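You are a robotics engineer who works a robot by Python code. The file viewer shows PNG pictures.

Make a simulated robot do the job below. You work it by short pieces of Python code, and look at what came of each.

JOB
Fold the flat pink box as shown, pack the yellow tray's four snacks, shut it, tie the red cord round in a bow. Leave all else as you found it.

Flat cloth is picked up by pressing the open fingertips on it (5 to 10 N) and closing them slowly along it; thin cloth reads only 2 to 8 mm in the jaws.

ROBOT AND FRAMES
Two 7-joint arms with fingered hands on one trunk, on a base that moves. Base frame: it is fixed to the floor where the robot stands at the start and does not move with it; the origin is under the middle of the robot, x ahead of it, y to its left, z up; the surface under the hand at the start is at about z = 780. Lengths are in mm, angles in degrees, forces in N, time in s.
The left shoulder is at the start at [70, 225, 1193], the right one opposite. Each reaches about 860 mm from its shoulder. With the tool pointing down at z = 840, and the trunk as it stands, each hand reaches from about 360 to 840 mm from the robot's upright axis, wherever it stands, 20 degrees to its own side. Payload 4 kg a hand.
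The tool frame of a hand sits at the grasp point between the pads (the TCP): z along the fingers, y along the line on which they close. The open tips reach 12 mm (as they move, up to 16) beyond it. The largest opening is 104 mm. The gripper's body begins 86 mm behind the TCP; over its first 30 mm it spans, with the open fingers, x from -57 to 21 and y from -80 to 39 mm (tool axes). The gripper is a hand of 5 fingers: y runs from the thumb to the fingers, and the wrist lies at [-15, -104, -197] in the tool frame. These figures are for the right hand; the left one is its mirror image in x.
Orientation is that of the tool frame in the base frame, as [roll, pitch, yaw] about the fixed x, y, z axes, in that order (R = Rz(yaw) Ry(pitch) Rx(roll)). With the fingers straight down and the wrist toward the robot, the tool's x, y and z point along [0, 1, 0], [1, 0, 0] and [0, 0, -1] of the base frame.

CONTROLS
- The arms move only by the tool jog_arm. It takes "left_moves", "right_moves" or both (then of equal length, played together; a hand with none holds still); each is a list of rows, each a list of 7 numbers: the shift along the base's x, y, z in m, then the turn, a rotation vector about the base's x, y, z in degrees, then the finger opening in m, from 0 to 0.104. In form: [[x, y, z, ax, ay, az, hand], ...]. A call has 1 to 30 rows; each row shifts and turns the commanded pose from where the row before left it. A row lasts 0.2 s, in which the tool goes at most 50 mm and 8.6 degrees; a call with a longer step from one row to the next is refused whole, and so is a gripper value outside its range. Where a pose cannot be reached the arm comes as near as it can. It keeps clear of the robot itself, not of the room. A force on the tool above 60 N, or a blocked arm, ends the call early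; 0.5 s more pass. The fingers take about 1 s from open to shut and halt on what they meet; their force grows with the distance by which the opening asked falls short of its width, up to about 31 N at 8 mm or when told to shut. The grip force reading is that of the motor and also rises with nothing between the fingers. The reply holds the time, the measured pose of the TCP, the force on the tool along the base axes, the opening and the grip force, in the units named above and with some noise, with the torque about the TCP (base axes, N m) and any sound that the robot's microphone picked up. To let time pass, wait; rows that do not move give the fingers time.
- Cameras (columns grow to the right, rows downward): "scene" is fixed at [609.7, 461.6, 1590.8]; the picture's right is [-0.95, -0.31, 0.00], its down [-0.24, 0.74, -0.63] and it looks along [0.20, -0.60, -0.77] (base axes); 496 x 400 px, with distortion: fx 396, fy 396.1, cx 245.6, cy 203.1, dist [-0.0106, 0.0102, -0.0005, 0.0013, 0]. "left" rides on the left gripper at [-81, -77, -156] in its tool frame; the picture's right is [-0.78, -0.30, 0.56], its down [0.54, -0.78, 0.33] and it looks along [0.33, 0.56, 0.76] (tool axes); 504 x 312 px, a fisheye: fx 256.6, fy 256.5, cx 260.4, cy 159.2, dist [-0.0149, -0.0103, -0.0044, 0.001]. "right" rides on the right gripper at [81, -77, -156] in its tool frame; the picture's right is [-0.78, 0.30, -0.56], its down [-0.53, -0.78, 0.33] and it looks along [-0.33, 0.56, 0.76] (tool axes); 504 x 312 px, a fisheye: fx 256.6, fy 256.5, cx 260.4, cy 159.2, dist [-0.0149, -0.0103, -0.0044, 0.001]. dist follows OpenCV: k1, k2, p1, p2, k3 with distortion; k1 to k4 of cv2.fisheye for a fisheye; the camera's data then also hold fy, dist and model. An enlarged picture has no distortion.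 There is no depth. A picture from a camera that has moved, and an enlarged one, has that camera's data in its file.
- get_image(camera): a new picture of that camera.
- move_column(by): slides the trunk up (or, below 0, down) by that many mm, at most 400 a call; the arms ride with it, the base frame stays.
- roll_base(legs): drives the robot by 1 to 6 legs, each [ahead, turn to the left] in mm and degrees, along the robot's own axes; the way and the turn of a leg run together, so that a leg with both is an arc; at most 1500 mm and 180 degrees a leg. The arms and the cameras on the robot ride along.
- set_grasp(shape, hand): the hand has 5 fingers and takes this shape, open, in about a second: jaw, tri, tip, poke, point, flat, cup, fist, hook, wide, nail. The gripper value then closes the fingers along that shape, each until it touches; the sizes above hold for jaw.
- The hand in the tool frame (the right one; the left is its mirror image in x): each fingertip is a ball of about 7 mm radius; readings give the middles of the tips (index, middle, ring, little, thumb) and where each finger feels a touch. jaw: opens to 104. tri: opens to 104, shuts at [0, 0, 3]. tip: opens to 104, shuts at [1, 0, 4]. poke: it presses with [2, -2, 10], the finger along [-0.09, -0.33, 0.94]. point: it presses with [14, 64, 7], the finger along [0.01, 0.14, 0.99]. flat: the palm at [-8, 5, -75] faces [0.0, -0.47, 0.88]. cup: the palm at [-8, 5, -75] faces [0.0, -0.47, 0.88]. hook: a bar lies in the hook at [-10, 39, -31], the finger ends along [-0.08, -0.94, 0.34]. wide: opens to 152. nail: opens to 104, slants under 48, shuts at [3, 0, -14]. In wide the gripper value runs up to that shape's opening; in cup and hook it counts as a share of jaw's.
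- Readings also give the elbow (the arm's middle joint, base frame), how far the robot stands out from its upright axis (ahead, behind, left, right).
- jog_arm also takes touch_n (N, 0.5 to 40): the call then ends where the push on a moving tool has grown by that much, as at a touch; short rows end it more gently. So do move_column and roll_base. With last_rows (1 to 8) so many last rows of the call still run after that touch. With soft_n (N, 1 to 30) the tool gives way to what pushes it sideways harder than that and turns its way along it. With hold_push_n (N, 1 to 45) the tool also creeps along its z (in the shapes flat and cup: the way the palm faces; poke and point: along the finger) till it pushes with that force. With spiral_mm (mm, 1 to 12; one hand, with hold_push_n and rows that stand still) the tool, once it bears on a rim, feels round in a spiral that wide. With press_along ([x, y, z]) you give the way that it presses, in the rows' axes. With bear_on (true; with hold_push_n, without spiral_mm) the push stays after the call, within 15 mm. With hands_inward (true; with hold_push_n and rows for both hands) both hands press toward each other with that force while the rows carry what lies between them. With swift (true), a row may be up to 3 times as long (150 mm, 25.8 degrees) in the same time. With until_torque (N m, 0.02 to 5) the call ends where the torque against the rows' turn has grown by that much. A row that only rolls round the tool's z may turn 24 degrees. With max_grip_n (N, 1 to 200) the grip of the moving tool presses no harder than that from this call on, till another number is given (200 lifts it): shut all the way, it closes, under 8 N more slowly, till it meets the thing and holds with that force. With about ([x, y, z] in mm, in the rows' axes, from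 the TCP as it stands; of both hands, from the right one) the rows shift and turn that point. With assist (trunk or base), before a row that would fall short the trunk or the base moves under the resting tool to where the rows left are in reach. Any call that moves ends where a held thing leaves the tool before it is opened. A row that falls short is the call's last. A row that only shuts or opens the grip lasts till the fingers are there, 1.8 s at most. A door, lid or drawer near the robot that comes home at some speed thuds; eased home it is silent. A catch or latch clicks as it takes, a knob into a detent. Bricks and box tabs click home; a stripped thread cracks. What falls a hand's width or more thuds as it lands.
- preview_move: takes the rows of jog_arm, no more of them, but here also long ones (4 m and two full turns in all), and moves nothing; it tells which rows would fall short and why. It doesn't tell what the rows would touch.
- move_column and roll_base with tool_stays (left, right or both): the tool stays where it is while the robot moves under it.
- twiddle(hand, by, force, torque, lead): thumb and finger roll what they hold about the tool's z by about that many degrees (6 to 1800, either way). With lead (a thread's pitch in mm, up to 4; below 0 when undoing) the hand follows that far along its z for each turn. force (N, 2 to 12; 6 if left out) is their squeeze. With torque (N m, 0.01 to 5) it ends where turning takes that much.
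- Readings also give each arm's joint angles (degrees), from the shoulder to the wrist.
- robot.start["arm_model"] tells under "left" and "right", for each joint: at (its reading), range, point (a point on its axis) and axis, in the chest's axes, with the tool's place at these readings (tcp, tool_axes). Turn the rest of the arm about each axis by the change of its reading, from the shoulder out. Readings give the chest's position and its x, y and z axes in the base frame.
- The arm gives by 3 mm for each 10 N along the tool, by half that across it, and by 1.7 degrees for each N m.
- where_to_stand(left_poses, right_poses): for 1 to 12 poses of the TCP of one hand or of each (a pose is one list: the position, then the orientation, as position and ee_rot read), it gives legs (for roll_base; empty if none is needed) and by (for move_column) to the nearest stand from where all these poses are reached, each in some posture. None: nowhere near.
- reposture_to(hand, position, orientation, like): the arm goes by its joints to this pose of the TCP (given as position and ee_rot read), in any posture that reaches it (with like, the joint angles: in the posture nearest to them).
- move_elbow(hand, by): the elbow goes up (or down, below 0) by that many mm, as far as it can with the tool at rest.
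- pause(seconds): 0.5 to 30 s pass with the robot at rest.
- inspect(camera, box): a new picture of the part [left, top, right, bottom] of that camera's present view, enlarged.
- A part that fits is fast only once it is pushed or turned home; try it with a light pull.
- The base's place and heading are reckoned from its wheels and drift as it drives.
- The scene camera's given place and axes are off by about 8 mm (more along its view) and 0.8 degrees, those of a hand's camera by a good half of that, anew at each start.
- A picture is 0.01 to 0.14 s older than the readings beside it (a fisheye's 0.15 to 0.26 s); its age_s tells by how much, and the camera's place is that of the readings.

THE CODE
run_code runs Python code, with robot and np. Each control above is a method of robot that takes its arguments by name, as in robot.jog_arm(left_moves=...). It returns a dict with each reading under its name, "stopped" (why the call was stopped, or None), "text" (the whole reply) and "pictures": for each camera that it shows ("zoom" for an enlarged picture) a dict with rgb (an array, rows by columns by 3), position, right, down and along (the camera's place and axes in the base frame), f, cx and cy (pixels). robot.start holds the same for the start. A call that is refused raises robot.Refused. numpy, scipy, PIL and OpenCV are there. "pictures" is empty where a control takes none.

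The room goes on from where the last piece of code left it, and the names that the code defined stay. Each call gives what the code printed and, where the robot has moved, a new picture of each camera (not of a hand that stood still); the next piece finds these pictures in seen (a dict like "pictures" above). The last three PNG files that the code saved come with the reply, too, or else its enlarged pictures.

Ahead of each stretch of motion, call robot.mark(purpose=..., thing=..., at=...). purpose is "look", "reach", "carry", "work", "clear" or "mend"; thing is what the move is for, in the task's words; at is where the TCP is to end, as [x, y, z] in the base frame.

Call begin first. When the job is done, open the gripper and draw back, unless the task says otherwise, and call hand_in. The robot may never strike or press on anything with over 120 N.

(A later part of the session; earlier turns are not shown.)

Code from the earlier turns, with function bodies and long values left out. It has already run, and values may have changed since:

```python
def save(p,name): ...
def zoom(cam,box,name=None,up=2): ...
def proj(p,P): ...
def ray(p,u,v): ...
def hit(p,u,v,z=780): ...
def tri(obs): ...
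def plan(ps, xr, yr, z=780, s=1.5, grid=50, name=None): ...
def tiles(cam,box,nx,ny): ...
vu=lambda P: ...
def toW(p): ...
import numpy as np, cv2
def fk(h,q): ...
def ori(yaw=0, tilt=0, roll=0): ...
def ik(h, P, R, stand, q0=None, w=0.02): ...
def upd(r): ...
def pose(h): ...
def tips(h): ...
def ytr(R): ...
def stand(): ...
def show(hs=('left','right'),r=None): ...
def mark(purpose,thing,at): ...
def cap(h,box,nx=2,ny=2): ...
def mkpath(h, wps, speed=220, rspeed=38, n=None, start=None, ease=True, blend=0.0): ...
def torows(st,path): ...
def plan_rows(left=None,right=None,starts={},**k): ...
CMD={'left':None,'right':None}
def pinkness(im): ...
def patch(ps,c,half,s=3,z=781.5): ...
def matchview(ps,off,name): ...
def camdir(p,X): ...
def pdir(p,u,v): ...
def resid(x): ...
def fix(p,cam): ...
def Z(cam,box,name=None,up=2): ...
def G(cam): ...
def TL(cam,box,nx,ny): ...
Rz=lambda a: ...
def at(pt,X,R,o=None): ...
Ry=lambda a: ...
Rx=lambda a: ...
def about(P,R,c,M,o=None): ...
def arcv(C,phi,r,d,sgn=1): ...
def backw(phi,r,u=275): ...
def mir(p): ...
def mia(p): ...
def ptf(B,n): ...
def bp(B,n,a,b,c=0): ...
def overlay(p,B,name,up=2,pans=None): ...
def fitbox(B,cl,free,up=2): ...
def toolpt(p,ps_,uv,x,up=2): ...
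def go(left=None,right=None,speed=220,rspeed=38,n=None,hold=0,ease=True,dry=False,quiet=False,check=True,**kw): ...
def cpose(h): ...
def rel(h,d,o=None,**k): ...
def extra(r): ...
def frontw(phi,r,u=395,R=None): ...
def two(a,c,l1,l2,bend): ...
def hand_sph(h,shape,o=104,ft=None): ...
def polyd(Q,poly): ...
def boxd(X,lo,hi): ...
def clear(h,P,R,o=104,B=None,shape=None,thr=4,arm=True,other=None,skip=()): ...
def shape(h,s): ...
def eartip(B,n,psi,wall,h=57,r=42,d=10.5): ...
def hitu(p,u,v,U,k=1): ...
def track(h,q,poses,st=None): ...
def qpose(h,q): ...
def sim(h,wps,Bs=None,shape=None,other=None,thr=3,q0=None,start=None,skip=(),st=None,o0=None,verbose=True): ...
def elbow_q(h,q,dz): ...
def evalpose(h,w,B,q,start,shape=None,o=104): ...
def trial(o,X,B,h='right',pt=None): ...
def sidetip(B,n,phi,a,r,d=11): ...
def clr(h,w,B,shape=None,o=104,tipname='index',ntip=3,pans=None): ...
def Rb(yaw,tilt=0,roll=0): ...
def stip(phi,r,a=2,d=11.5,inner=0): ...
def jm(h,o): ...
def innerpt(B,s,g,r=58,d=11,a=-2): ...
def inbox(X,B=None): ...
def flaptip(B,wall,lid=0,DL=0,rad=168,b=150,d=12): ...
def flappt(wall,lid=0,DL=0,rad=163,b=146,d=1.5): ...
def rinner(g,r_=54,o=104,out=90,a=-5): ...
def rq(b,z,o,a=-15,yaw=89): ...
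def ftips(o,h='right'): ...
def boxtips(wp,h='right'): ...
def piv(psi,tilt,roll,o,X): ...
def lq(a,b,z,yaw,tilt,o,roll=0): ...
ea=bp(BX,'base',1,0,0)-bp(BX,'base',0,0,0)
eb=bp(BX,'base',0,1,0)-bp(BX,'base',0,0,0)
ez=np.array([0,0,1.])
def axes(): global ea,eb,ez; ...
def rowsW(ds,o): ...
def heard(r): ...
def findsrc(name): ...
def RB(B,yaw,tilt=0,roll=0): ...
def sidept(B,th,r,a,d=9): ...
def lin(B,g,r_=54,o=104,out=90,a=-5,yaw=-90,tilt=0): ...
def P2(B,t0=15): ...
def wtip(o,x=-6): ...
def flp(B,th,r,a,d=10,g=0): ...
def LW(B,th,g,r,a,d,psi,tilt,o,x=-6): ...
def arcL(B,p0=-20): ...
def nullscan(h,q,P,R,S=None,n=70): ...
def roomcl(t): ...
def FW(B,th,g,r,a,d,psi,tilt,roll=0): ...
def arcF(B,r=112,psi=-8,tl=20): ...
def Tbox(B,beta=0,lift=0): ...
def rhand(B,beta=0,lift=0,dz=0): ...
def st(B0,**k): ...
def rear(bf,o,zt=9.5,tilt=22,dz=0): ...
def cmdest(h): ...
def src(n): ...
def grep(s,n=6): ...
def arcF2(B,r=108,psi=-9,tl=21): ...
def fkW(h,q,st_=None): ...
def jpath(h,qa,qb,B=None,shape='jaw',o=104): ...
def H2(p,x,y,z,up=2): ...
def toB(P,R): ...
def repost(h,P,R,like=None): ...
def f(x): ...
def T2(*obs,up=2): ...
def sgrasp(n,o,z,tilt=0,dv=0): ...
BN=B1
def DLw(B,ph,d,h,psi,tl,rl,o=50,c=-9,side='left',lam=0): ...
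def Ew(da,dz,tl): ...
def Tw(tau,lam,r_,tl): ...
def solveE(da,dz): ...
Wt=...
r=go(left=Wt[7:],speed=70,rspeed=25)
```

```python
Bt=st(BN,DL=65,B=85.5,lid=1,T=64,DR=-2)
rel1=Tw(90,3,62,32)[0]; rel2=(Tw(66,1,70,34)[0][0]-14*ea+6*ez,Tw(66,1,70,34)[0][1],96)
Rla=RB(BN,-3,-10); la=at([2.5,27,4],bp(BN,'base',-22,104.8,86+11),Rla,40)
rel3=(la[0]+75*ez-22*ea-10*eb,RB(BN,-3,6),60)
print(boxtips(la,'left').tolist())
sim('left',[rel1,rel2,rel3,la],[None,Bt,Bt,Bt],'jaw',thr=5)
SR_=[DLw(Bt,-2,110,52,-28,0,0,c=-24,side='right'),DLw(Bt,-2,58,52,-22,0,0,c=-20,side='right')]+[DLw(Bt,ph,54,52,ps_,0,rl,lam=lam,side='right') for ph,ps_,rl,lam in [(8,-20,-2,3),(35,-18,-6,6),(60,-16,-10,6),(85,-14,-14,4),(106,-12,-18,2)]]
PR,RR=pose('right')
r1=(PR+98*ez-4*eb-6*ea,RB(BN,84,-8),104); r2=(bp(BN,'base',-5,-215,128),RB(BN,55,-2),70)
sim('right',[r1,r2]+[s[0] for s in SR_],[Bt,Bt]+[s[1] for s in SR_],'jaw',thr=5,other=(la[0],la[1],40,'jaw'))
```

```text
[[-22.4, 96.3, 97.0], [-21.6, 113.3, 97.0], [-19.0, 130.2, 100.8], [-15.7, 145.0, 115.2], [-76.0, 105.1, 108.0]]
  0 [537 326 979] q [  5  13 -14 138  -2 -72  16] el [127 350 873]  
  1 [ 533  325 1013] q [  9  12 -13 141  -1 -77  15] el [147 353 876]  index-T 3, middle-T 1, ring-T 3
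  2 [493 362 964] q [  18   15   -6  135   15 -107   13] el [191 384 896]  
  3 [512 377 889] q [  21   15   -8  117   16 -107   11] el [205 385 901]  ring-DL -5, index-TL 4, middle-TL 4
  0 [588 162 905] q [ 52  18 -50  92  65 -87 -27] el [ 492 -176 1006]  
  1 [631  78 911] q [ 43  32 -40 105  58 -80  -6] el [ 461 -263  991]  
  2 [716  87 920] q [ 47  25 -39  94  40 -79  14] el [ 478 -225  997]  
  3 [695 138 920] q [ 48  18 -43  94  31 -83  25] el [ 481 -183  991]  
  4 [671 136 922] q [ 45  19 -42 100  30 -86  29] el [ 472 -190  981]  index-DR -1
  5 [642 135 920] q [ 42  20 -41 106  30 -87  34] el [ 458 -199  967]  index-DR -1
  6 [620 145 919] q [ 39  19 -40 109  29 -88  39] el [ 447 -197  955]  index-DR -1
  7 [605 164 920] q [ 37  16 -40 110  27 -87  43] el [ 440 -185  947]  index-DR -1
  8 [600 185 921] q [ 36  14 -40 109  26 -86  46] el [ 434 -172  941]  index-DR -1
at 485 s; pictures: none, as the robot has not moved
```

```python
def Tw2(tau,lam,r_,b,ps_,tl,c=-9):
    Bs=st(Bt,T=tau,lid=lam); return at([3,59,3.5],bp(Bs,'T',281.5+r_,b,c),RB(BN,ps_,tl),104)
rel1=Tw2(88,3,62,52,-12,27); rel2=Tw2(64,1,74,64,-24,24,-20); rel2=(rel2[0],rel2[1],90)
Rla=RB(BN,-12,-5); la=at([2.5,27,4],bp(BN,'base',-34,104.8,86+11),Rla,40)
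rel3=(bp(BN,'base',-62,135,195),RB(BN,-24,8),56)
print(boxtips(la,'left').tolist())
sim('left',[rel1,rel2,rel3,la],[None,Bt,Bt,Bt],'jaw',thr=5)
```

```text
[[-35.8, 96.5, 97.0], [-32.2, 113.1, 97.0], [-27.4, 129.5, 100.9], [-23.0, 143.9, 115.5], [-88.0, 113.7, 103.3]]
  0 [533 337 986] q [ 10  19  -8 137  16 -77  11] el [142 392 888]  
  1 [ 540  363 1030] q [ 21  27  -1 131  42 -83   4] el [179 448 925]  index-T 3
  2 [491 404 978] q [ 18  34   2 128  49 -93   2] el [149 477 939]  index-T -3, middle-T -5, ring-T 5
  3 [499 378 886] q [ 17  28 -13 121  30 -96  14] el [160 445 918]  ring-DL 5, index-TL 4, middle-TL 4
at 485 s; pictures: none, as the robot has not moved
```

```python
rel2b=(rel2[0]-34*ea+26*eb-4*ez,RB(BN,-28,20),76)
sim('left',[rel1,rel2,rel2b,rel3,la],[None,Bt,Bt,Bt,Bt],'jaw',thr=5)
mark('reach','left wall of the box, to steady it',la[0])
CMD['left']=cmdest('left')
r=go(left=[rel1,rel2,rel2b,rel3,la],speed=140,rspeed=35)
plz=Z('left',[200,100,330,230],'a.png')
pz=Z('scene',[200,140,370,345]); overlay(pz,Bt,'b.png',pans=['lid','T','DL','DR','TL'])
```

```text
0 [533 337 986] q [ 10  19  -8 137  16 -77  11] el [142 392 888]  
  1 [ 540  363 1030] q [ 21  27  -1 131  42 -83   4] el [179 448 925]  index-T 3
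  2 [ 501  380 1026] q [ 18  32   5 132  52 -87   0] el [152 469 933]  middle-T 3
  3 [491 404 978] q [ 18  34   1 128  49 -92   3] el [148 479 940]  
  4 [499 378 886] q [ 17  28 -13 121  30 -96  14] el [160 447 919]  ring-DL 5, index-TL 4, middle-TL 4
  >>  right_still pressing with: 18 | right_touch: [-, [-7.8, 62.4, 11.9], -, -, -]
L [498.5 374.7 890. ] ytr [ 2.1 -4.8 -0.2] F [-0.4 -0.3  0.7] w 39.4 g 0.0 el [162 450 919] q [ 17  29 -13 122  31 -96  15]
at 489 s; pictures: scene, left, a.png, b.png
```

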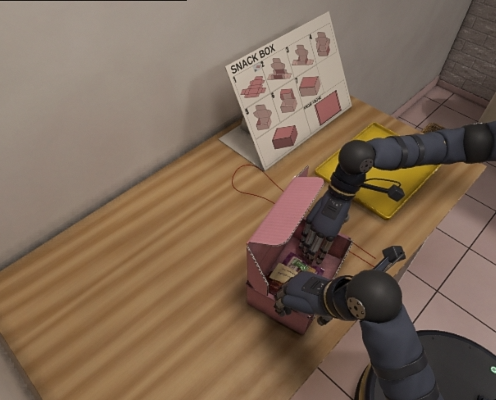

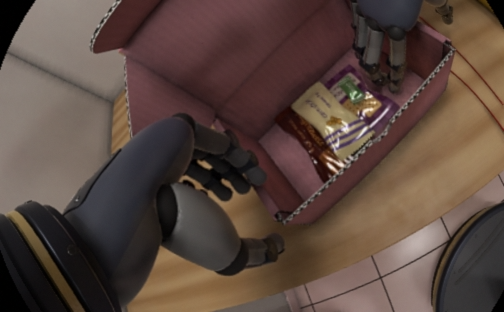

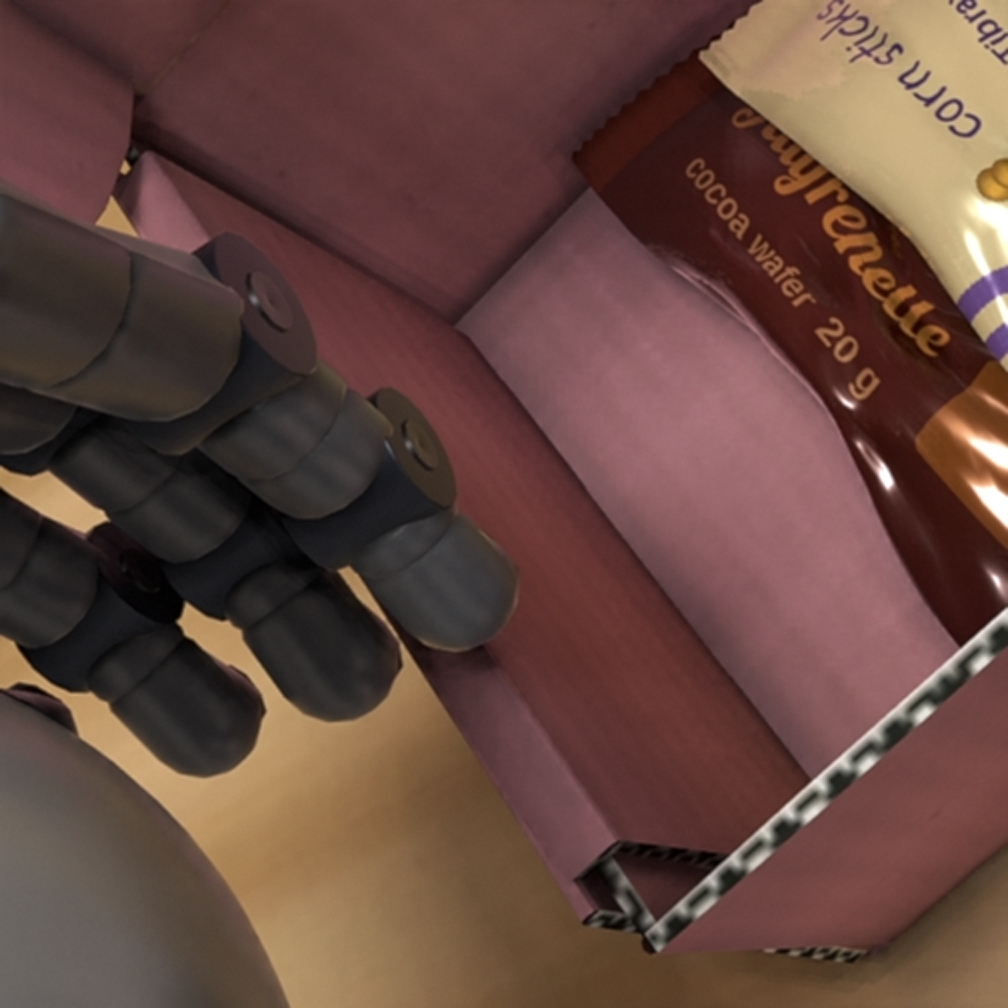

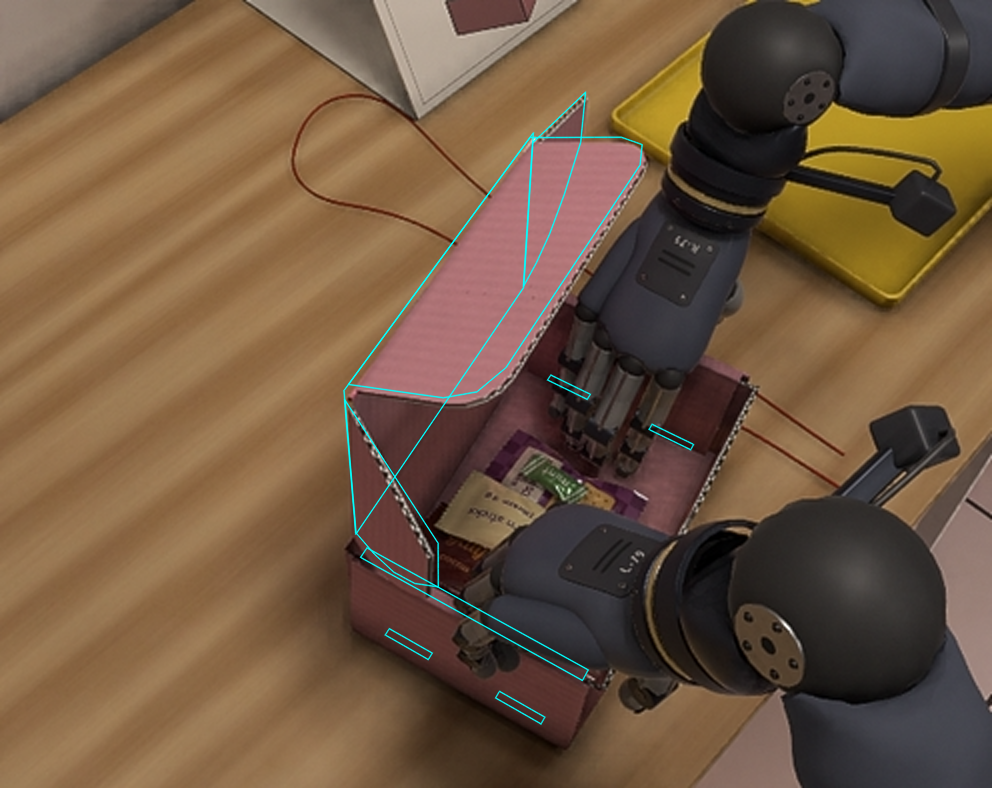

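```python
E=[inbox(H2(plz,*c,869)) for c in [(495,665),(615,843),(425,680),(575,895)]]; print(E)
T=inbox(np.array(tips('left'))); print(T[:2])
db=np.mean([e[1] for e in E])-T[:2,1].mean(); print(db)
db=float(np.clip(db,-4,4))
r=upd(robot.jog_arm(left_moves=rowsW([db*eb-2*ez,-3*ez,-2*ez,0*ez,0*ez,0*ez,0*ez],40),hold_push_n=20,bear_on=True)); extra(r); CMD['left']=None; show(('left',))
print(inbox(np.array(tips('left'))))
```

```text
[array([-39.7,  99.2,  86. ]), array([-65.4,  99. ,  86. ]), array([-34.8, 107.4,  86. ]), array([-66.7, 106. ,  86. ])]
[[-37.5  93.  100.7]
 [-32.9 110.2 101.1]]
1.3000000000000114
  >>  left_still pressing with: 20 | left_touch: [-, [7.0, 23.3, 8.5], -, -, -] | right_still pressing with: 18 | right_touch: [-, [-7.0, 62.9, 11.3], -, -, -] | Lmean [ 2.92  1.65 18.  ] | Rmean [-0.47 -3.01 19.21]
L [499.5 377.4 875.8] ytr [ 2.2 -2.8  0.2] F [ 2.4  0.8 20.4] w 39.4 g 0.0 el [149 448 917] q [ 14  29 -13 121  29 -91  14]
[[-35.6  95.4  87.4]
 [-34.4 113.7  89.6]
 [-27.3 128.3  91.6]
 [-22.  143.3 103.8]
 [-87.8 112.9  90.8]]
at 493 s; pictures: scene, left
```

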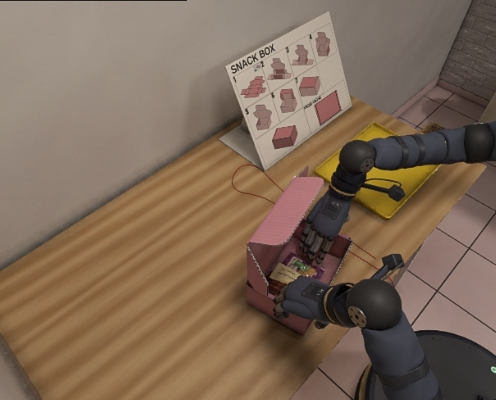

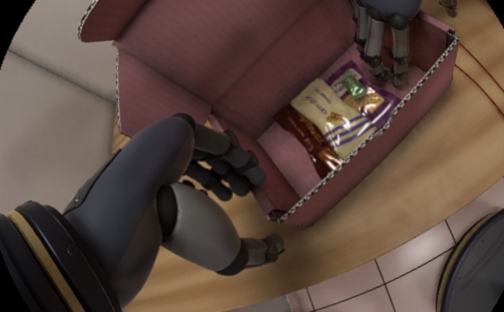

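```python
PR,RR=pose('right')
r1=(PR+98*ez-4*eb-6*ea,RB(BN,84,-8),104); r2=(bp(BN,'base',-5,-215,128),RB(BN,58,-2),70)
mark('reach','right dust flap of the lid',SR_[1][0][0])
CMD['right']=cmdest('right')
r=go(right=[r1,r2,SR_[0][0],SR_[1][0]],speed=150,rspeed=38)
pr=G('right'); overlay(pr,Bt,'a.png')
pz=Z('scene',[200,140,370,345]); overlay(pz,Bt,'b.png',pans=['lid','T','DL','DR','TL'])
```

```text
>>  left_still pressing with: 20 | left_touch: [-, [6.8, 24.7, 11.9], -, -, -]
R [695.8 135.  916.9] ytr [35.9 -0.4  0.4] F [-0.7  1.3  0.3] w 49.6 g 0.0 el [ 482 -181  986] q [ 48  18 -43  94  31 -83  24]
at 497 s; pictures: scene, right, a.png, b.png
```

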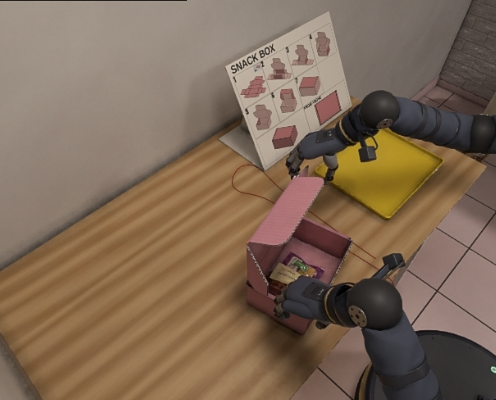

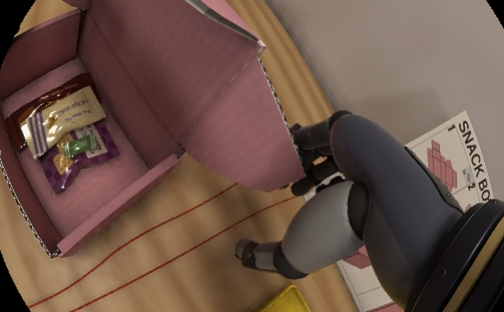

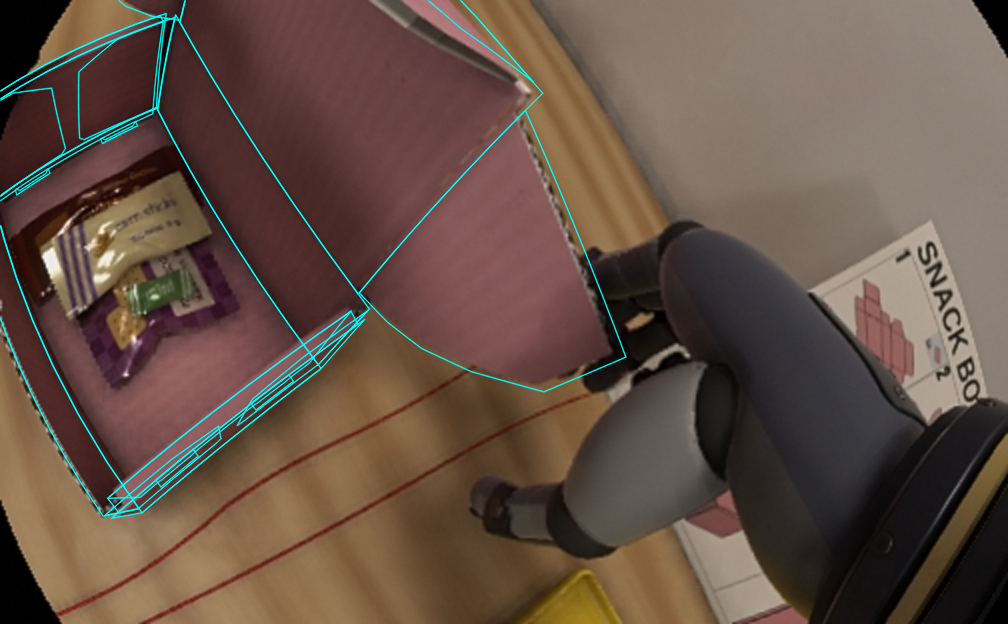

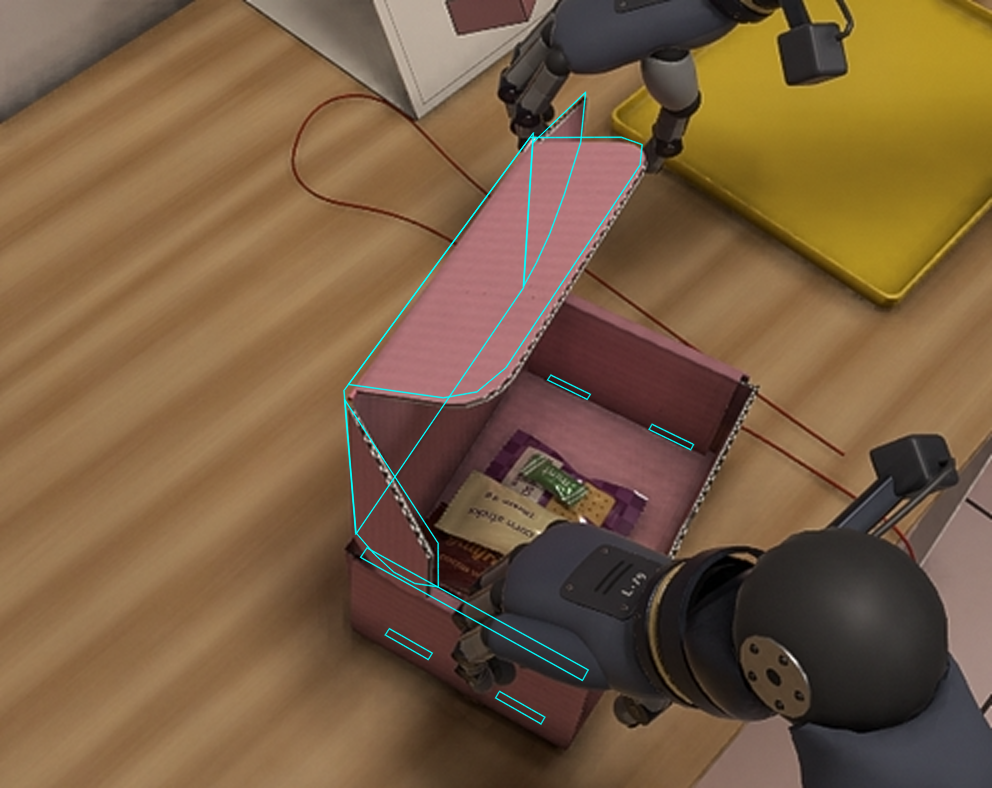

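```python
mark('work','right dust flap of the lid',SR_[-1][0][0])
r=go(right=[s[0] for s in SR_[2:5]],speed=60,touch_n=5)
pr=G('right'); overlay(pr,st(Bt,DR=60,lid=7),'a.png')
pz=Z('scene',[200,140,370,345]); overlay(pz,st(Bt,DR=60,lid=7),'b.png')
```

```text
>>  left_still pressing with: 20 | left_touch: [-, [7.4, 25.7, 12.3], -, -, -] | right_touch: [[10.8, 30.2, 4.9], -, -, -, -]
R [622.3 146.6 918.9] ytr [29.8 -0.1 10.1] F [ 2.  -1.2 -0.5] w 49.6 g 0.2 el [ 450 -192  957] q [ 39  18 -40 108  29 -88  38]
at 501 s; pictures: scene, right, a.png, b.png
```

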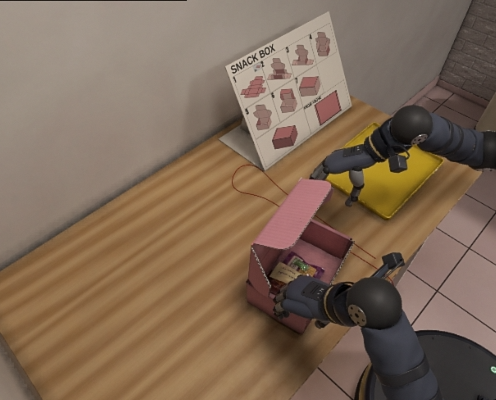

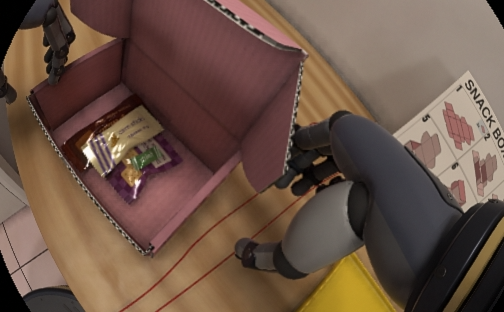

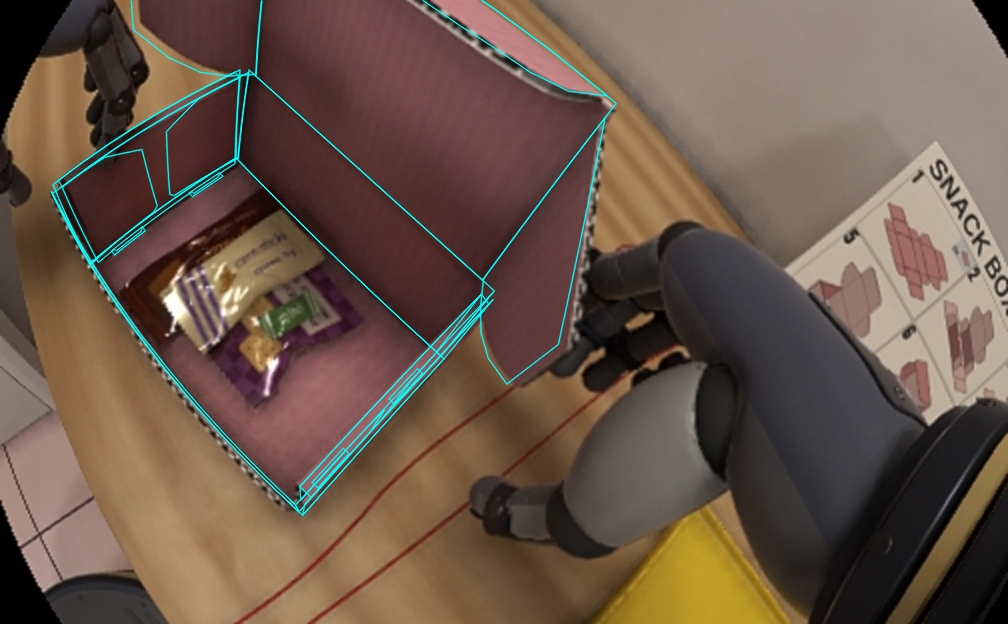

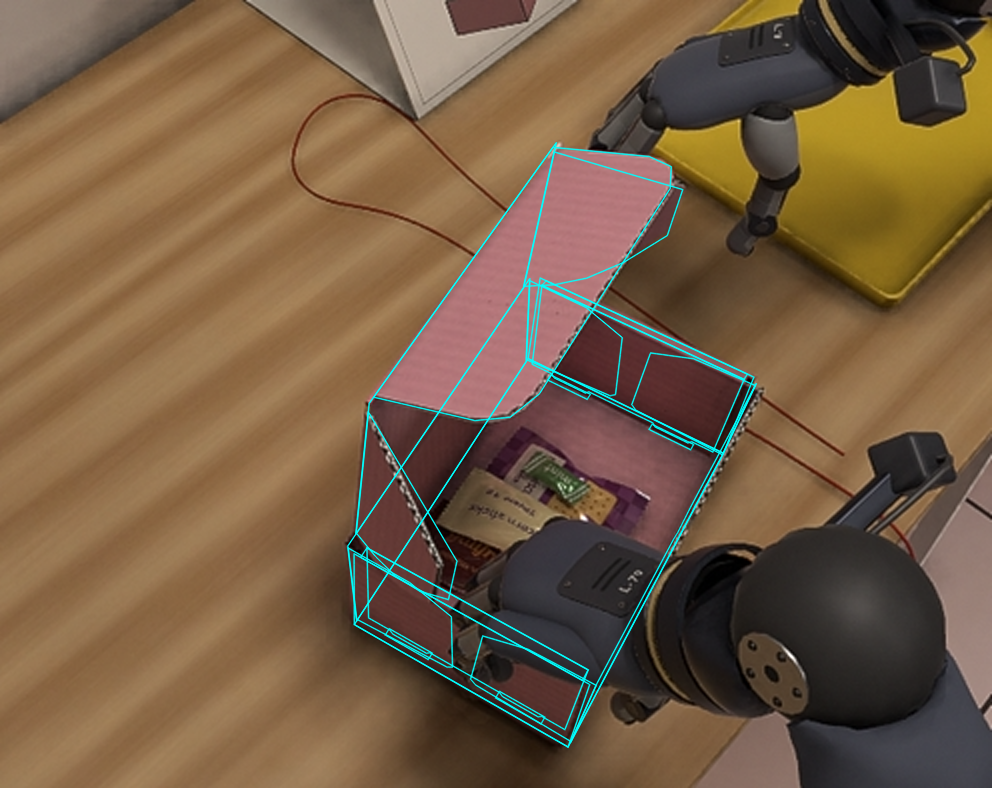

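```python
r=go(right=[s[0] for s in SR_[5:]]+[DLw(Bt,112,52,52,-12,0,-18,lam=1,side='right')[0]],speed=50)
pr=G('right'); overlay(pr,st(Bt,DR=112,lid=2),'a.png')
Bq=st(Bt,DL=62,DR=62,lid=2,T=65)
def sq(side,ph,lam=0,d=33,h=82,c=-9,dz=0,ps_=None,rl=-18):
    w,b=DLw(Bq,ph,d,h,(-12 if ps_ is None else ps_),0,rl,c=c,side=side,lam=lam); return (w[0]+dz*ez,w[1],w[2])
for s_ in('left','right'):
    Wq=[sq(s_,62,c=-16),sq(s_,82),sq(s_,103)]+[sq(s_,103,lam,dz=dz) for lam,dz in((15,-6),(32,-8),(48,-8))]
    Bs=[Bq,st(Bq,DL=82,DR=82),st(Bq,DL=103,DR=103)]+[st(Bq,DL=103,DR=103,lid=2+lam) for lam in(15,32,48)]
    pre=[(pose('left')[0]+30*ez+25*eb,RB(BN,-12,-2,-6),50)] if s_=='left' else []
    sim(s_,pre+Wq,[Bq]*len(pre)+Bs,'jaw',thr=5)
```

```text
>>  left_still pressing with: 20 | left_touch: [-, [6.8, 25.4, 12.6], -, -, -] | right_touch: [[13.0, 43.5, -8.7], -, -, -, -]
R [604.5 192.3 920.8] ytr [25.8 -0.3 18.3] F [-0.2 -1.6  0.1] w 49.3 g 0.0 el [ 436 -161  943] q [ 37  12 -40 107  26 -86  45]
  0 [494 402 907] q [ 15  32  -4 121  40 -93  12] el [142 461 926]  middle-DL 5
  1 [576 430 951] q [ 31  28  -3 101  50 -91   8] el [219 463 953]  middle-DL -6, index-DL -9
  2 [570 412 951] q [ 30  27  -3 104  49 -92  10] el [216 458 947]  index-DL -1
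  3 [570 400 951] q [ 29  26  -4 105  48 -92  12] el [218 454 944]  index-DL -1
  4 [550 395 934] q [ 24  27  -3 109  48 -91  12] el [194 451 932]  index-DL -2
  5 [532 390 914] q [ 19  27  -2 112  48 -89  11] el [169 446 921]  index-lid 3, index-DL -3
  6 [520 387 893] q [ 15  27  -1 114  47 -86  10] el [149 440 913]  index-lid 1, index-DL -3
  0 [643 158 951] q [ 41  16 -35 105  32 -87  41] el [ 455 -180  961]  index-DR -10, middle-DR -8, ring-DR 0
  1 [630 171 951] q [ 41  14 -36 106  31 -88  43] el [ 453 -171  959]  index-DR -1
  2 [624 183 951] q [ 41  13 -37 106  29 -88  44] el [ 453 -162  959]  index-DR -1
  3 [604 178 934] q [ 37  14 -38 110  28 -88  45] el [ 439 -173  946]  index-DR -2
  4 [586 173 914] q [ 34  15 -40 112  25 -86  46] el [ 423 -184  933]  index-lid 3, index-DR -3
  5 [574 170 893] q [ 30  16 -41 114  23 -84  47] el [ 409 -193  923]  index-lid 1, index-DR -3
at 503 s; pictures: scene, right, a.png
```

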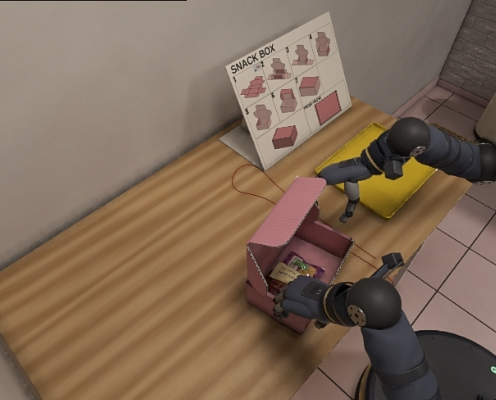

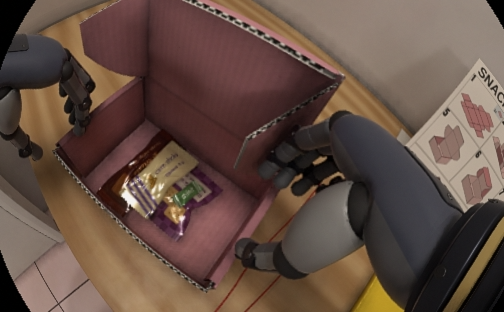

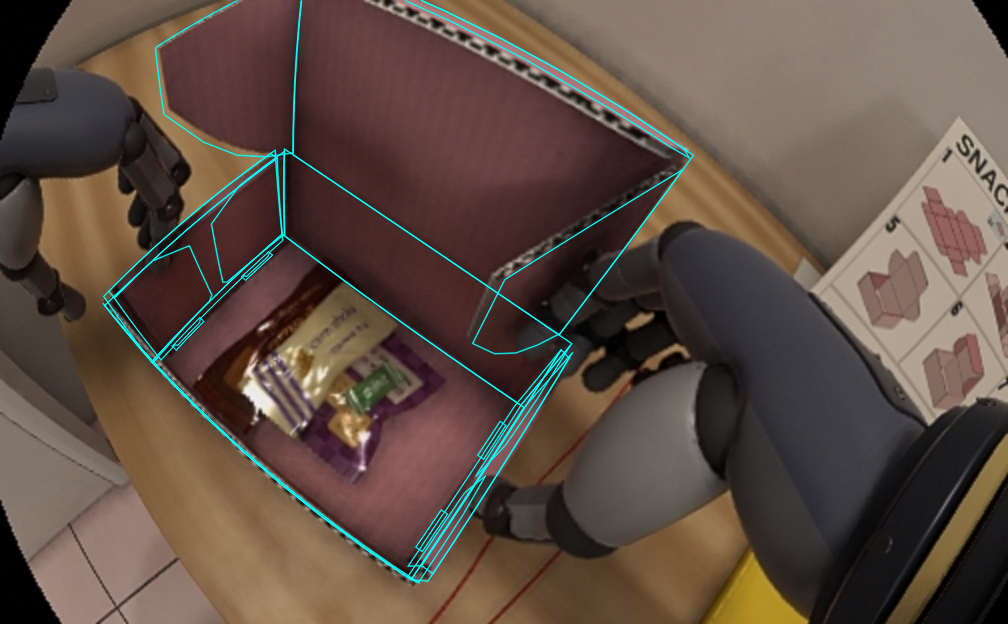

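```python
def sq(side,ph,lam=0,d=44,h=89,c=-9,dz=0,ps_=-12,rl=-23):
    w,b=DLw(Bq,ph,d,h,ps_,0,rl,c=c,side=side,lam=lam); return (w[0]+dz*ez,w[1],w[2])
Rw=[DLw(Bt,80,54,58,-12,0,-20,lam=2,side='right')[0],sq('right',60,c=-14)]
Lw=[(pose('left')[0]+26*ez+22*eb,RB(BN,-12,-2,-6),50),(bp(BN,'base',-12,168,150),RB(BN,-12,0,-16),50),sq('left',60,c=-14)]
sim('left',Lw,Bq,'jaw',thr=5)
for s_ in('left','right'):
    Wq=[sq(s_,60,c=-14),sq(s_,82),sq(s_,102)]+[sq(s_,102,lam,dz=dz) for lam,dz in((15,-6),(32,-8),(48,-8))]
    Bs=[Bq,st(Bq,DL=82,DR=82),st(Bq,DL=102,DR=102)]+[st(Bq,DL=102,DR=102,lid=2+lam) for lam in(15,32,48)]
    sim(s_,Wq,Bs,'jaw',thr=5)
mark('reach','both dust flaps of the lid',Rw[-1][0])
r=go(right=Rw,speed=70,quiet=True)
CMD['left']=cmdest('left')
r=go(left=Lw,speed=120)
pr=G('right'); overlay(pr,Bq,'a.png'); pl=G('left'); overlay(pl,Bq,'b.png')
pz=Z('scene',[200,140,370,345]); overlay(pz,Bq,'c.png')
```

```text
0 [494 399 903] q [ 15  31  -5 121  40 -92  12] el [142 459 925]  index-TL 4, middle-DL 4
  1 [532 448 933] q [ 22  32   2 107  52 -90   6] el [173 473 942]  middle-DL -2, index-DL -2
  2 [566 432 957] q [ 30  29   1 100  55 -92   8] el [212 466 951]  
  0 [566 432 957] q [ 30  28   1 100  54 -92   8] el [214 463 950]  ring-DL -6, middle-DL -10, index-DL -10
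  1 [559 411 958] q [ 28  27   0 104  53 -93  11] el [210 457 943]  index-DL -1
  2 [561 396 958] q [ 28  26  -1 106  52 -93  13] el [213 451 940]  index-DL -1
  3 [539 390 938] q [ 22  26   1 110  52 -92  13] el [186 446 926]  index-DL -1
  4 [520 385 914] q [ 16  26   2 113  52 -89  11] el [159 439 914]  index-DL -0
  5 [508 383 889] q [ 12  26   3 114  51 -86   9] el [137 430 906]  index-DL -0, middle-TL 5
  0 [635 151 957] q [ 38  17 -31 107  36 -86  41] el [ 447 -191  954]  index-DR -9, middle-DR -8, ring-DR -3
  1 [620 167 958] q [ 38  15 -33 109  34 -87  44] el [ 444 -180  951]  index-DR -1
  2 [614 182 958] q [ 39  14 -35 108  32 -87  45] el [ 445 -169  951]  index-DR -1
  3 [592 176 938] q [ 34  15 -36 112  30 -86  46] el [ 428 -181  937]  index-DR -1
  4 [573 171 914] q [ 30  16 -37 115  28 -84  47] el [ 409 -194  923]  index-DR -0
  5 [561 169 889] q [ 26  17 -38 116  25 -81  47] el [ 392 -204  914]  index-DR -0, middle-TR 5
L [562.7 431.8 958.3] ytr [  2.1  -1.2 -23.1] F [-0.5  0.4 -0.1] w 49.4 g 0.1 el [212 471 951] q [ 30  29   0 101  56 -93   9]
at 508 s; pictures: scene, right, left, a.png, b.png, c.png
```

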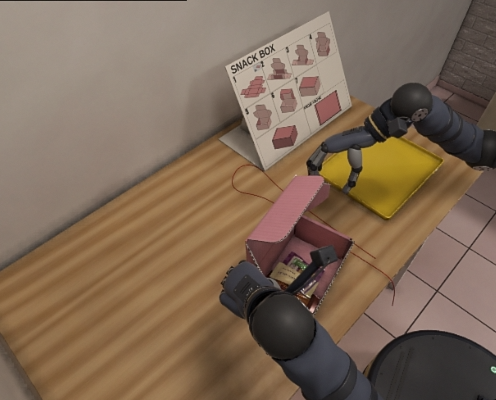

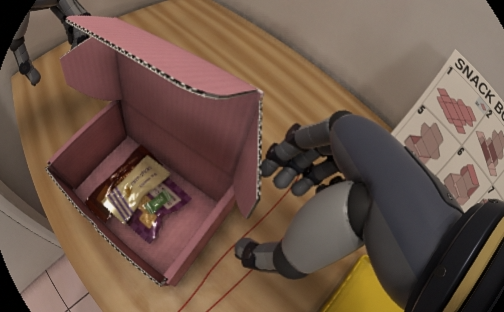

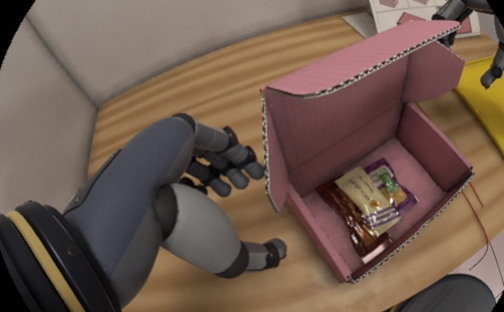

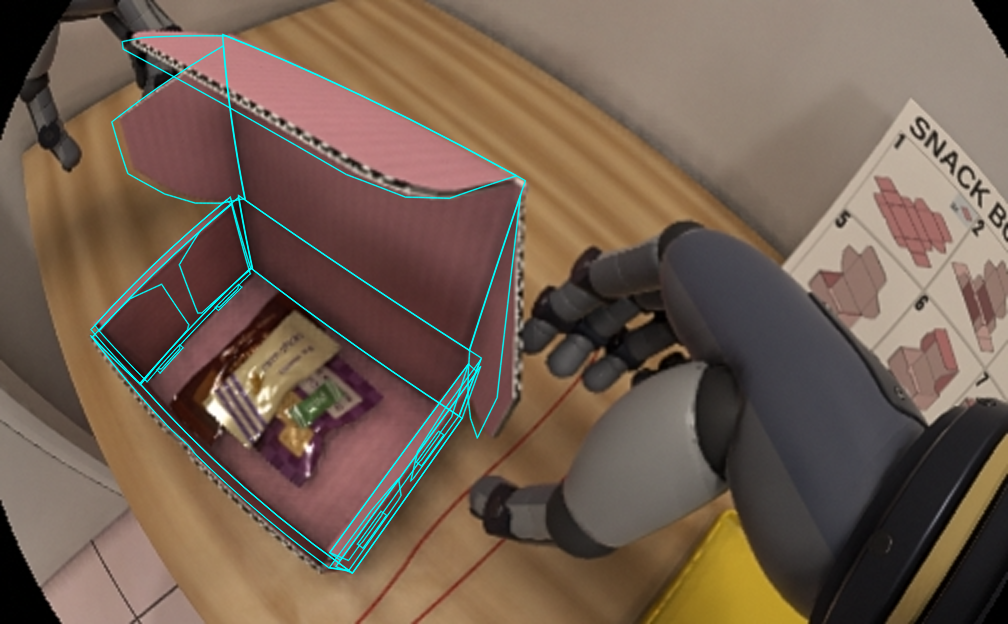

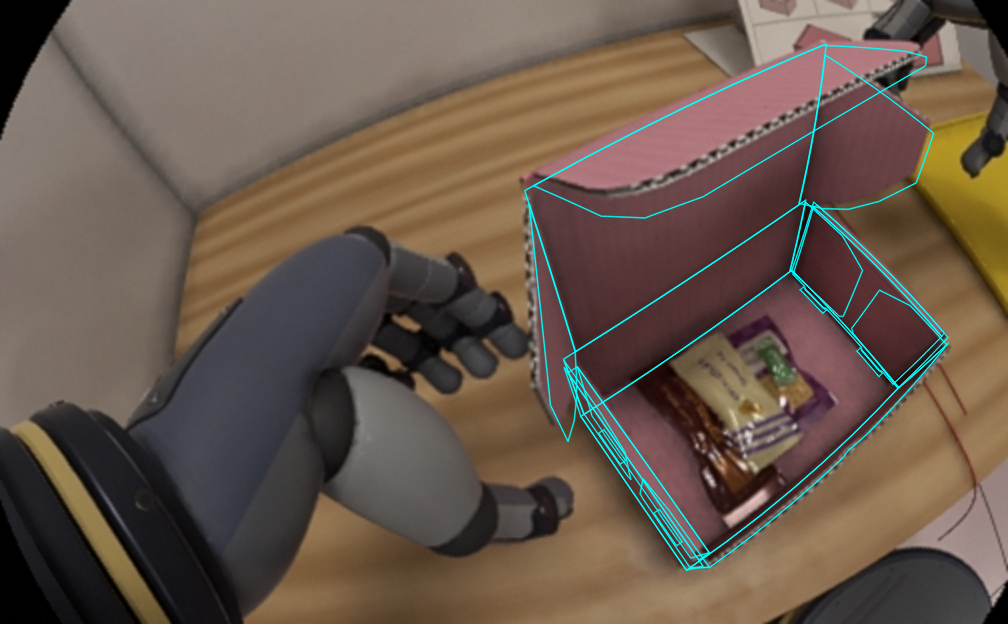

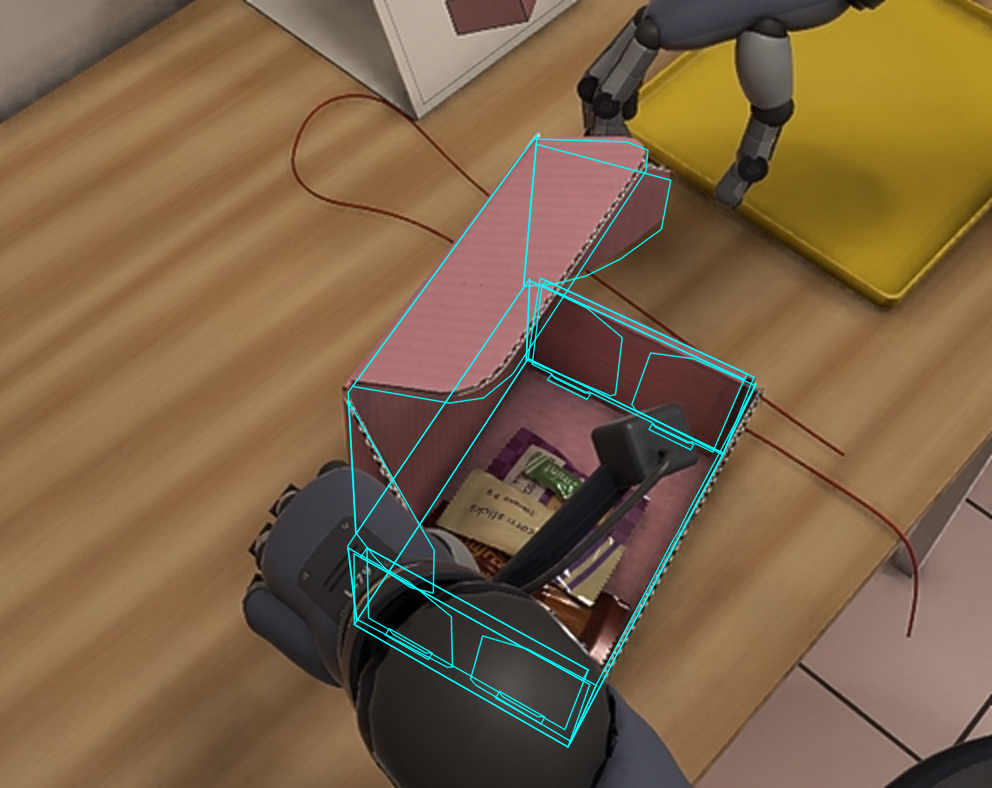

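```python
mark('work','dust flaps and lid',sq('right',102,48,dz=-8)[0])
r=go(left=[sq('left',82),sq('left',103)],right=[sq('right',82),sq('right',103)],speed=40,hold=1)
Bs=st(Bq,DL=103,DR=103)
pr=G('right'); overlay(pr,Bs,'a.png'); pl=G('left'); overlay(pl,Bs,'b.png')
```

```text
>>  left_touch: [[-10.5, 36.9, 6.5], -, -, -, -] | right_touch: [[10.2, 39.1, 5.4], -, -, -, -]
L [561.6 396.3 956.7] ytr [  2.4  -0.3 -22.9] F [-1.1  0.7 -0.5] w 49.6 g 0.0 el [211 455 944] q [ 28  27  -2 107  52 -92  14]
R [614.  180.9 956.6] ytr [25.7 -0.2 22.7] F [ 0.  -0.8 -0.4] w 49.7 g 0.0 el [ 450 -170  954] q [ 39  14 -36 109  32 -87  46]
at 510 s; pictures: scene, right, left, a.png, b.png
```

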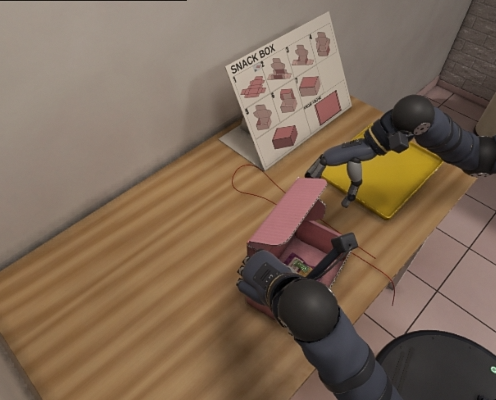

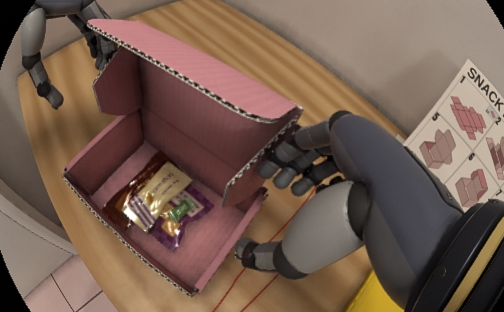

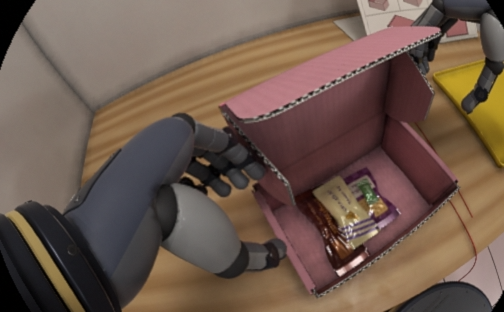

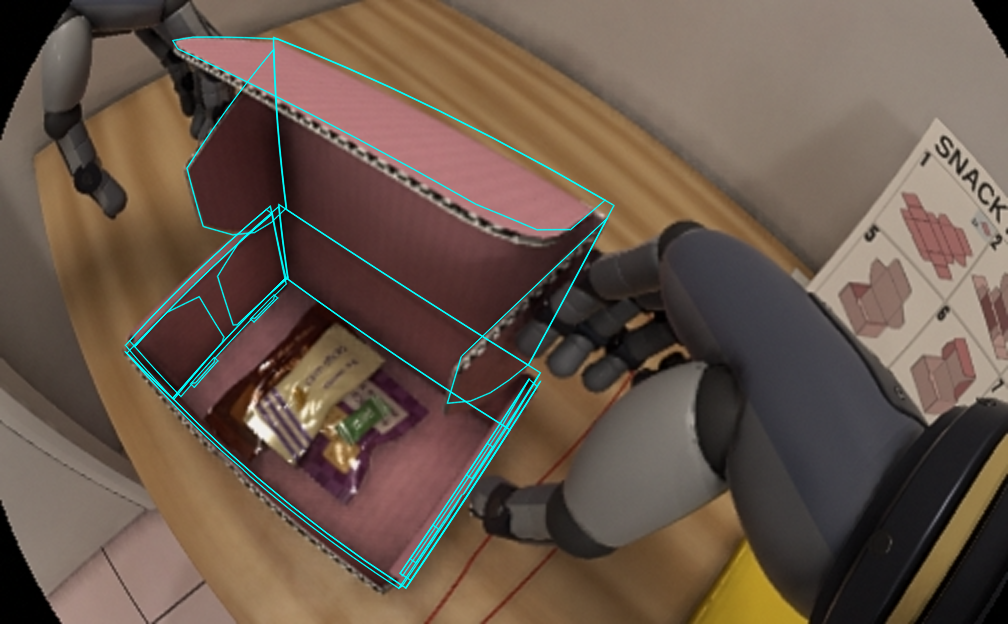

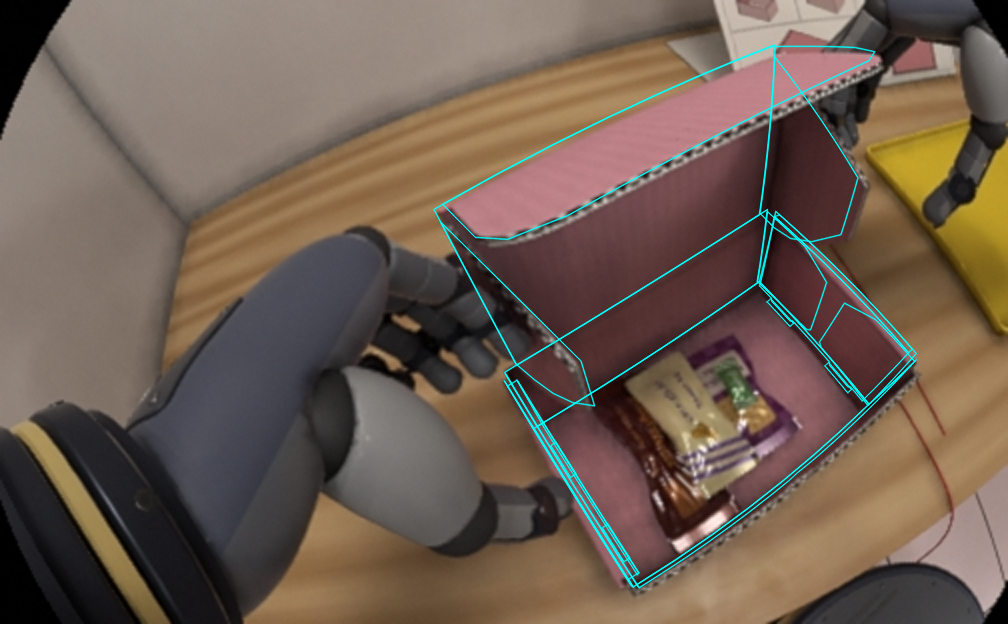

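```python
r=go(left=[sq('left',105,10,dz=-4),sq('left',105,22,dz=-6)],right=[sq('right',105,10,dz=-4),sq('right',105,22,dz=-6)],speed=35,hold=1)
Bs=st(Bq,DL=103,DR=103,lid=24)
pr=G('right'); overlay(pr,Bs,'a.png'); pl=G('left'); overlay(pl,Bs,'b.png')
pz=Z('scene',[200,140,370,345]); overlay(pz,Bs,'c.png')
```

```text
>>  left_touch: [[-10.6, 38.5, 5.6], -, -, -, -] | right_touch: [[11.3, 36.9, 8.4], -, -, -, -]
L [530.5 384.8 929.2] ytr [  1.8   0.2 -23.2] F [-0.2  0.8 -0.4] w 49.8 g 0.0 el [174 446 923] q [ 19  27   1 112  52 -90  13]
R [579.8 174.5 933.6] ytr [26.4  0.1 23.4] F [ 0.8 -0.3  0.1] w 49.7 g 0.0 el [ 424 -188  932] q [ 33  16 -37 115  30 -85  48]
at 513 s; pictures: scene, right, left, a.png, b.png, c.png
```

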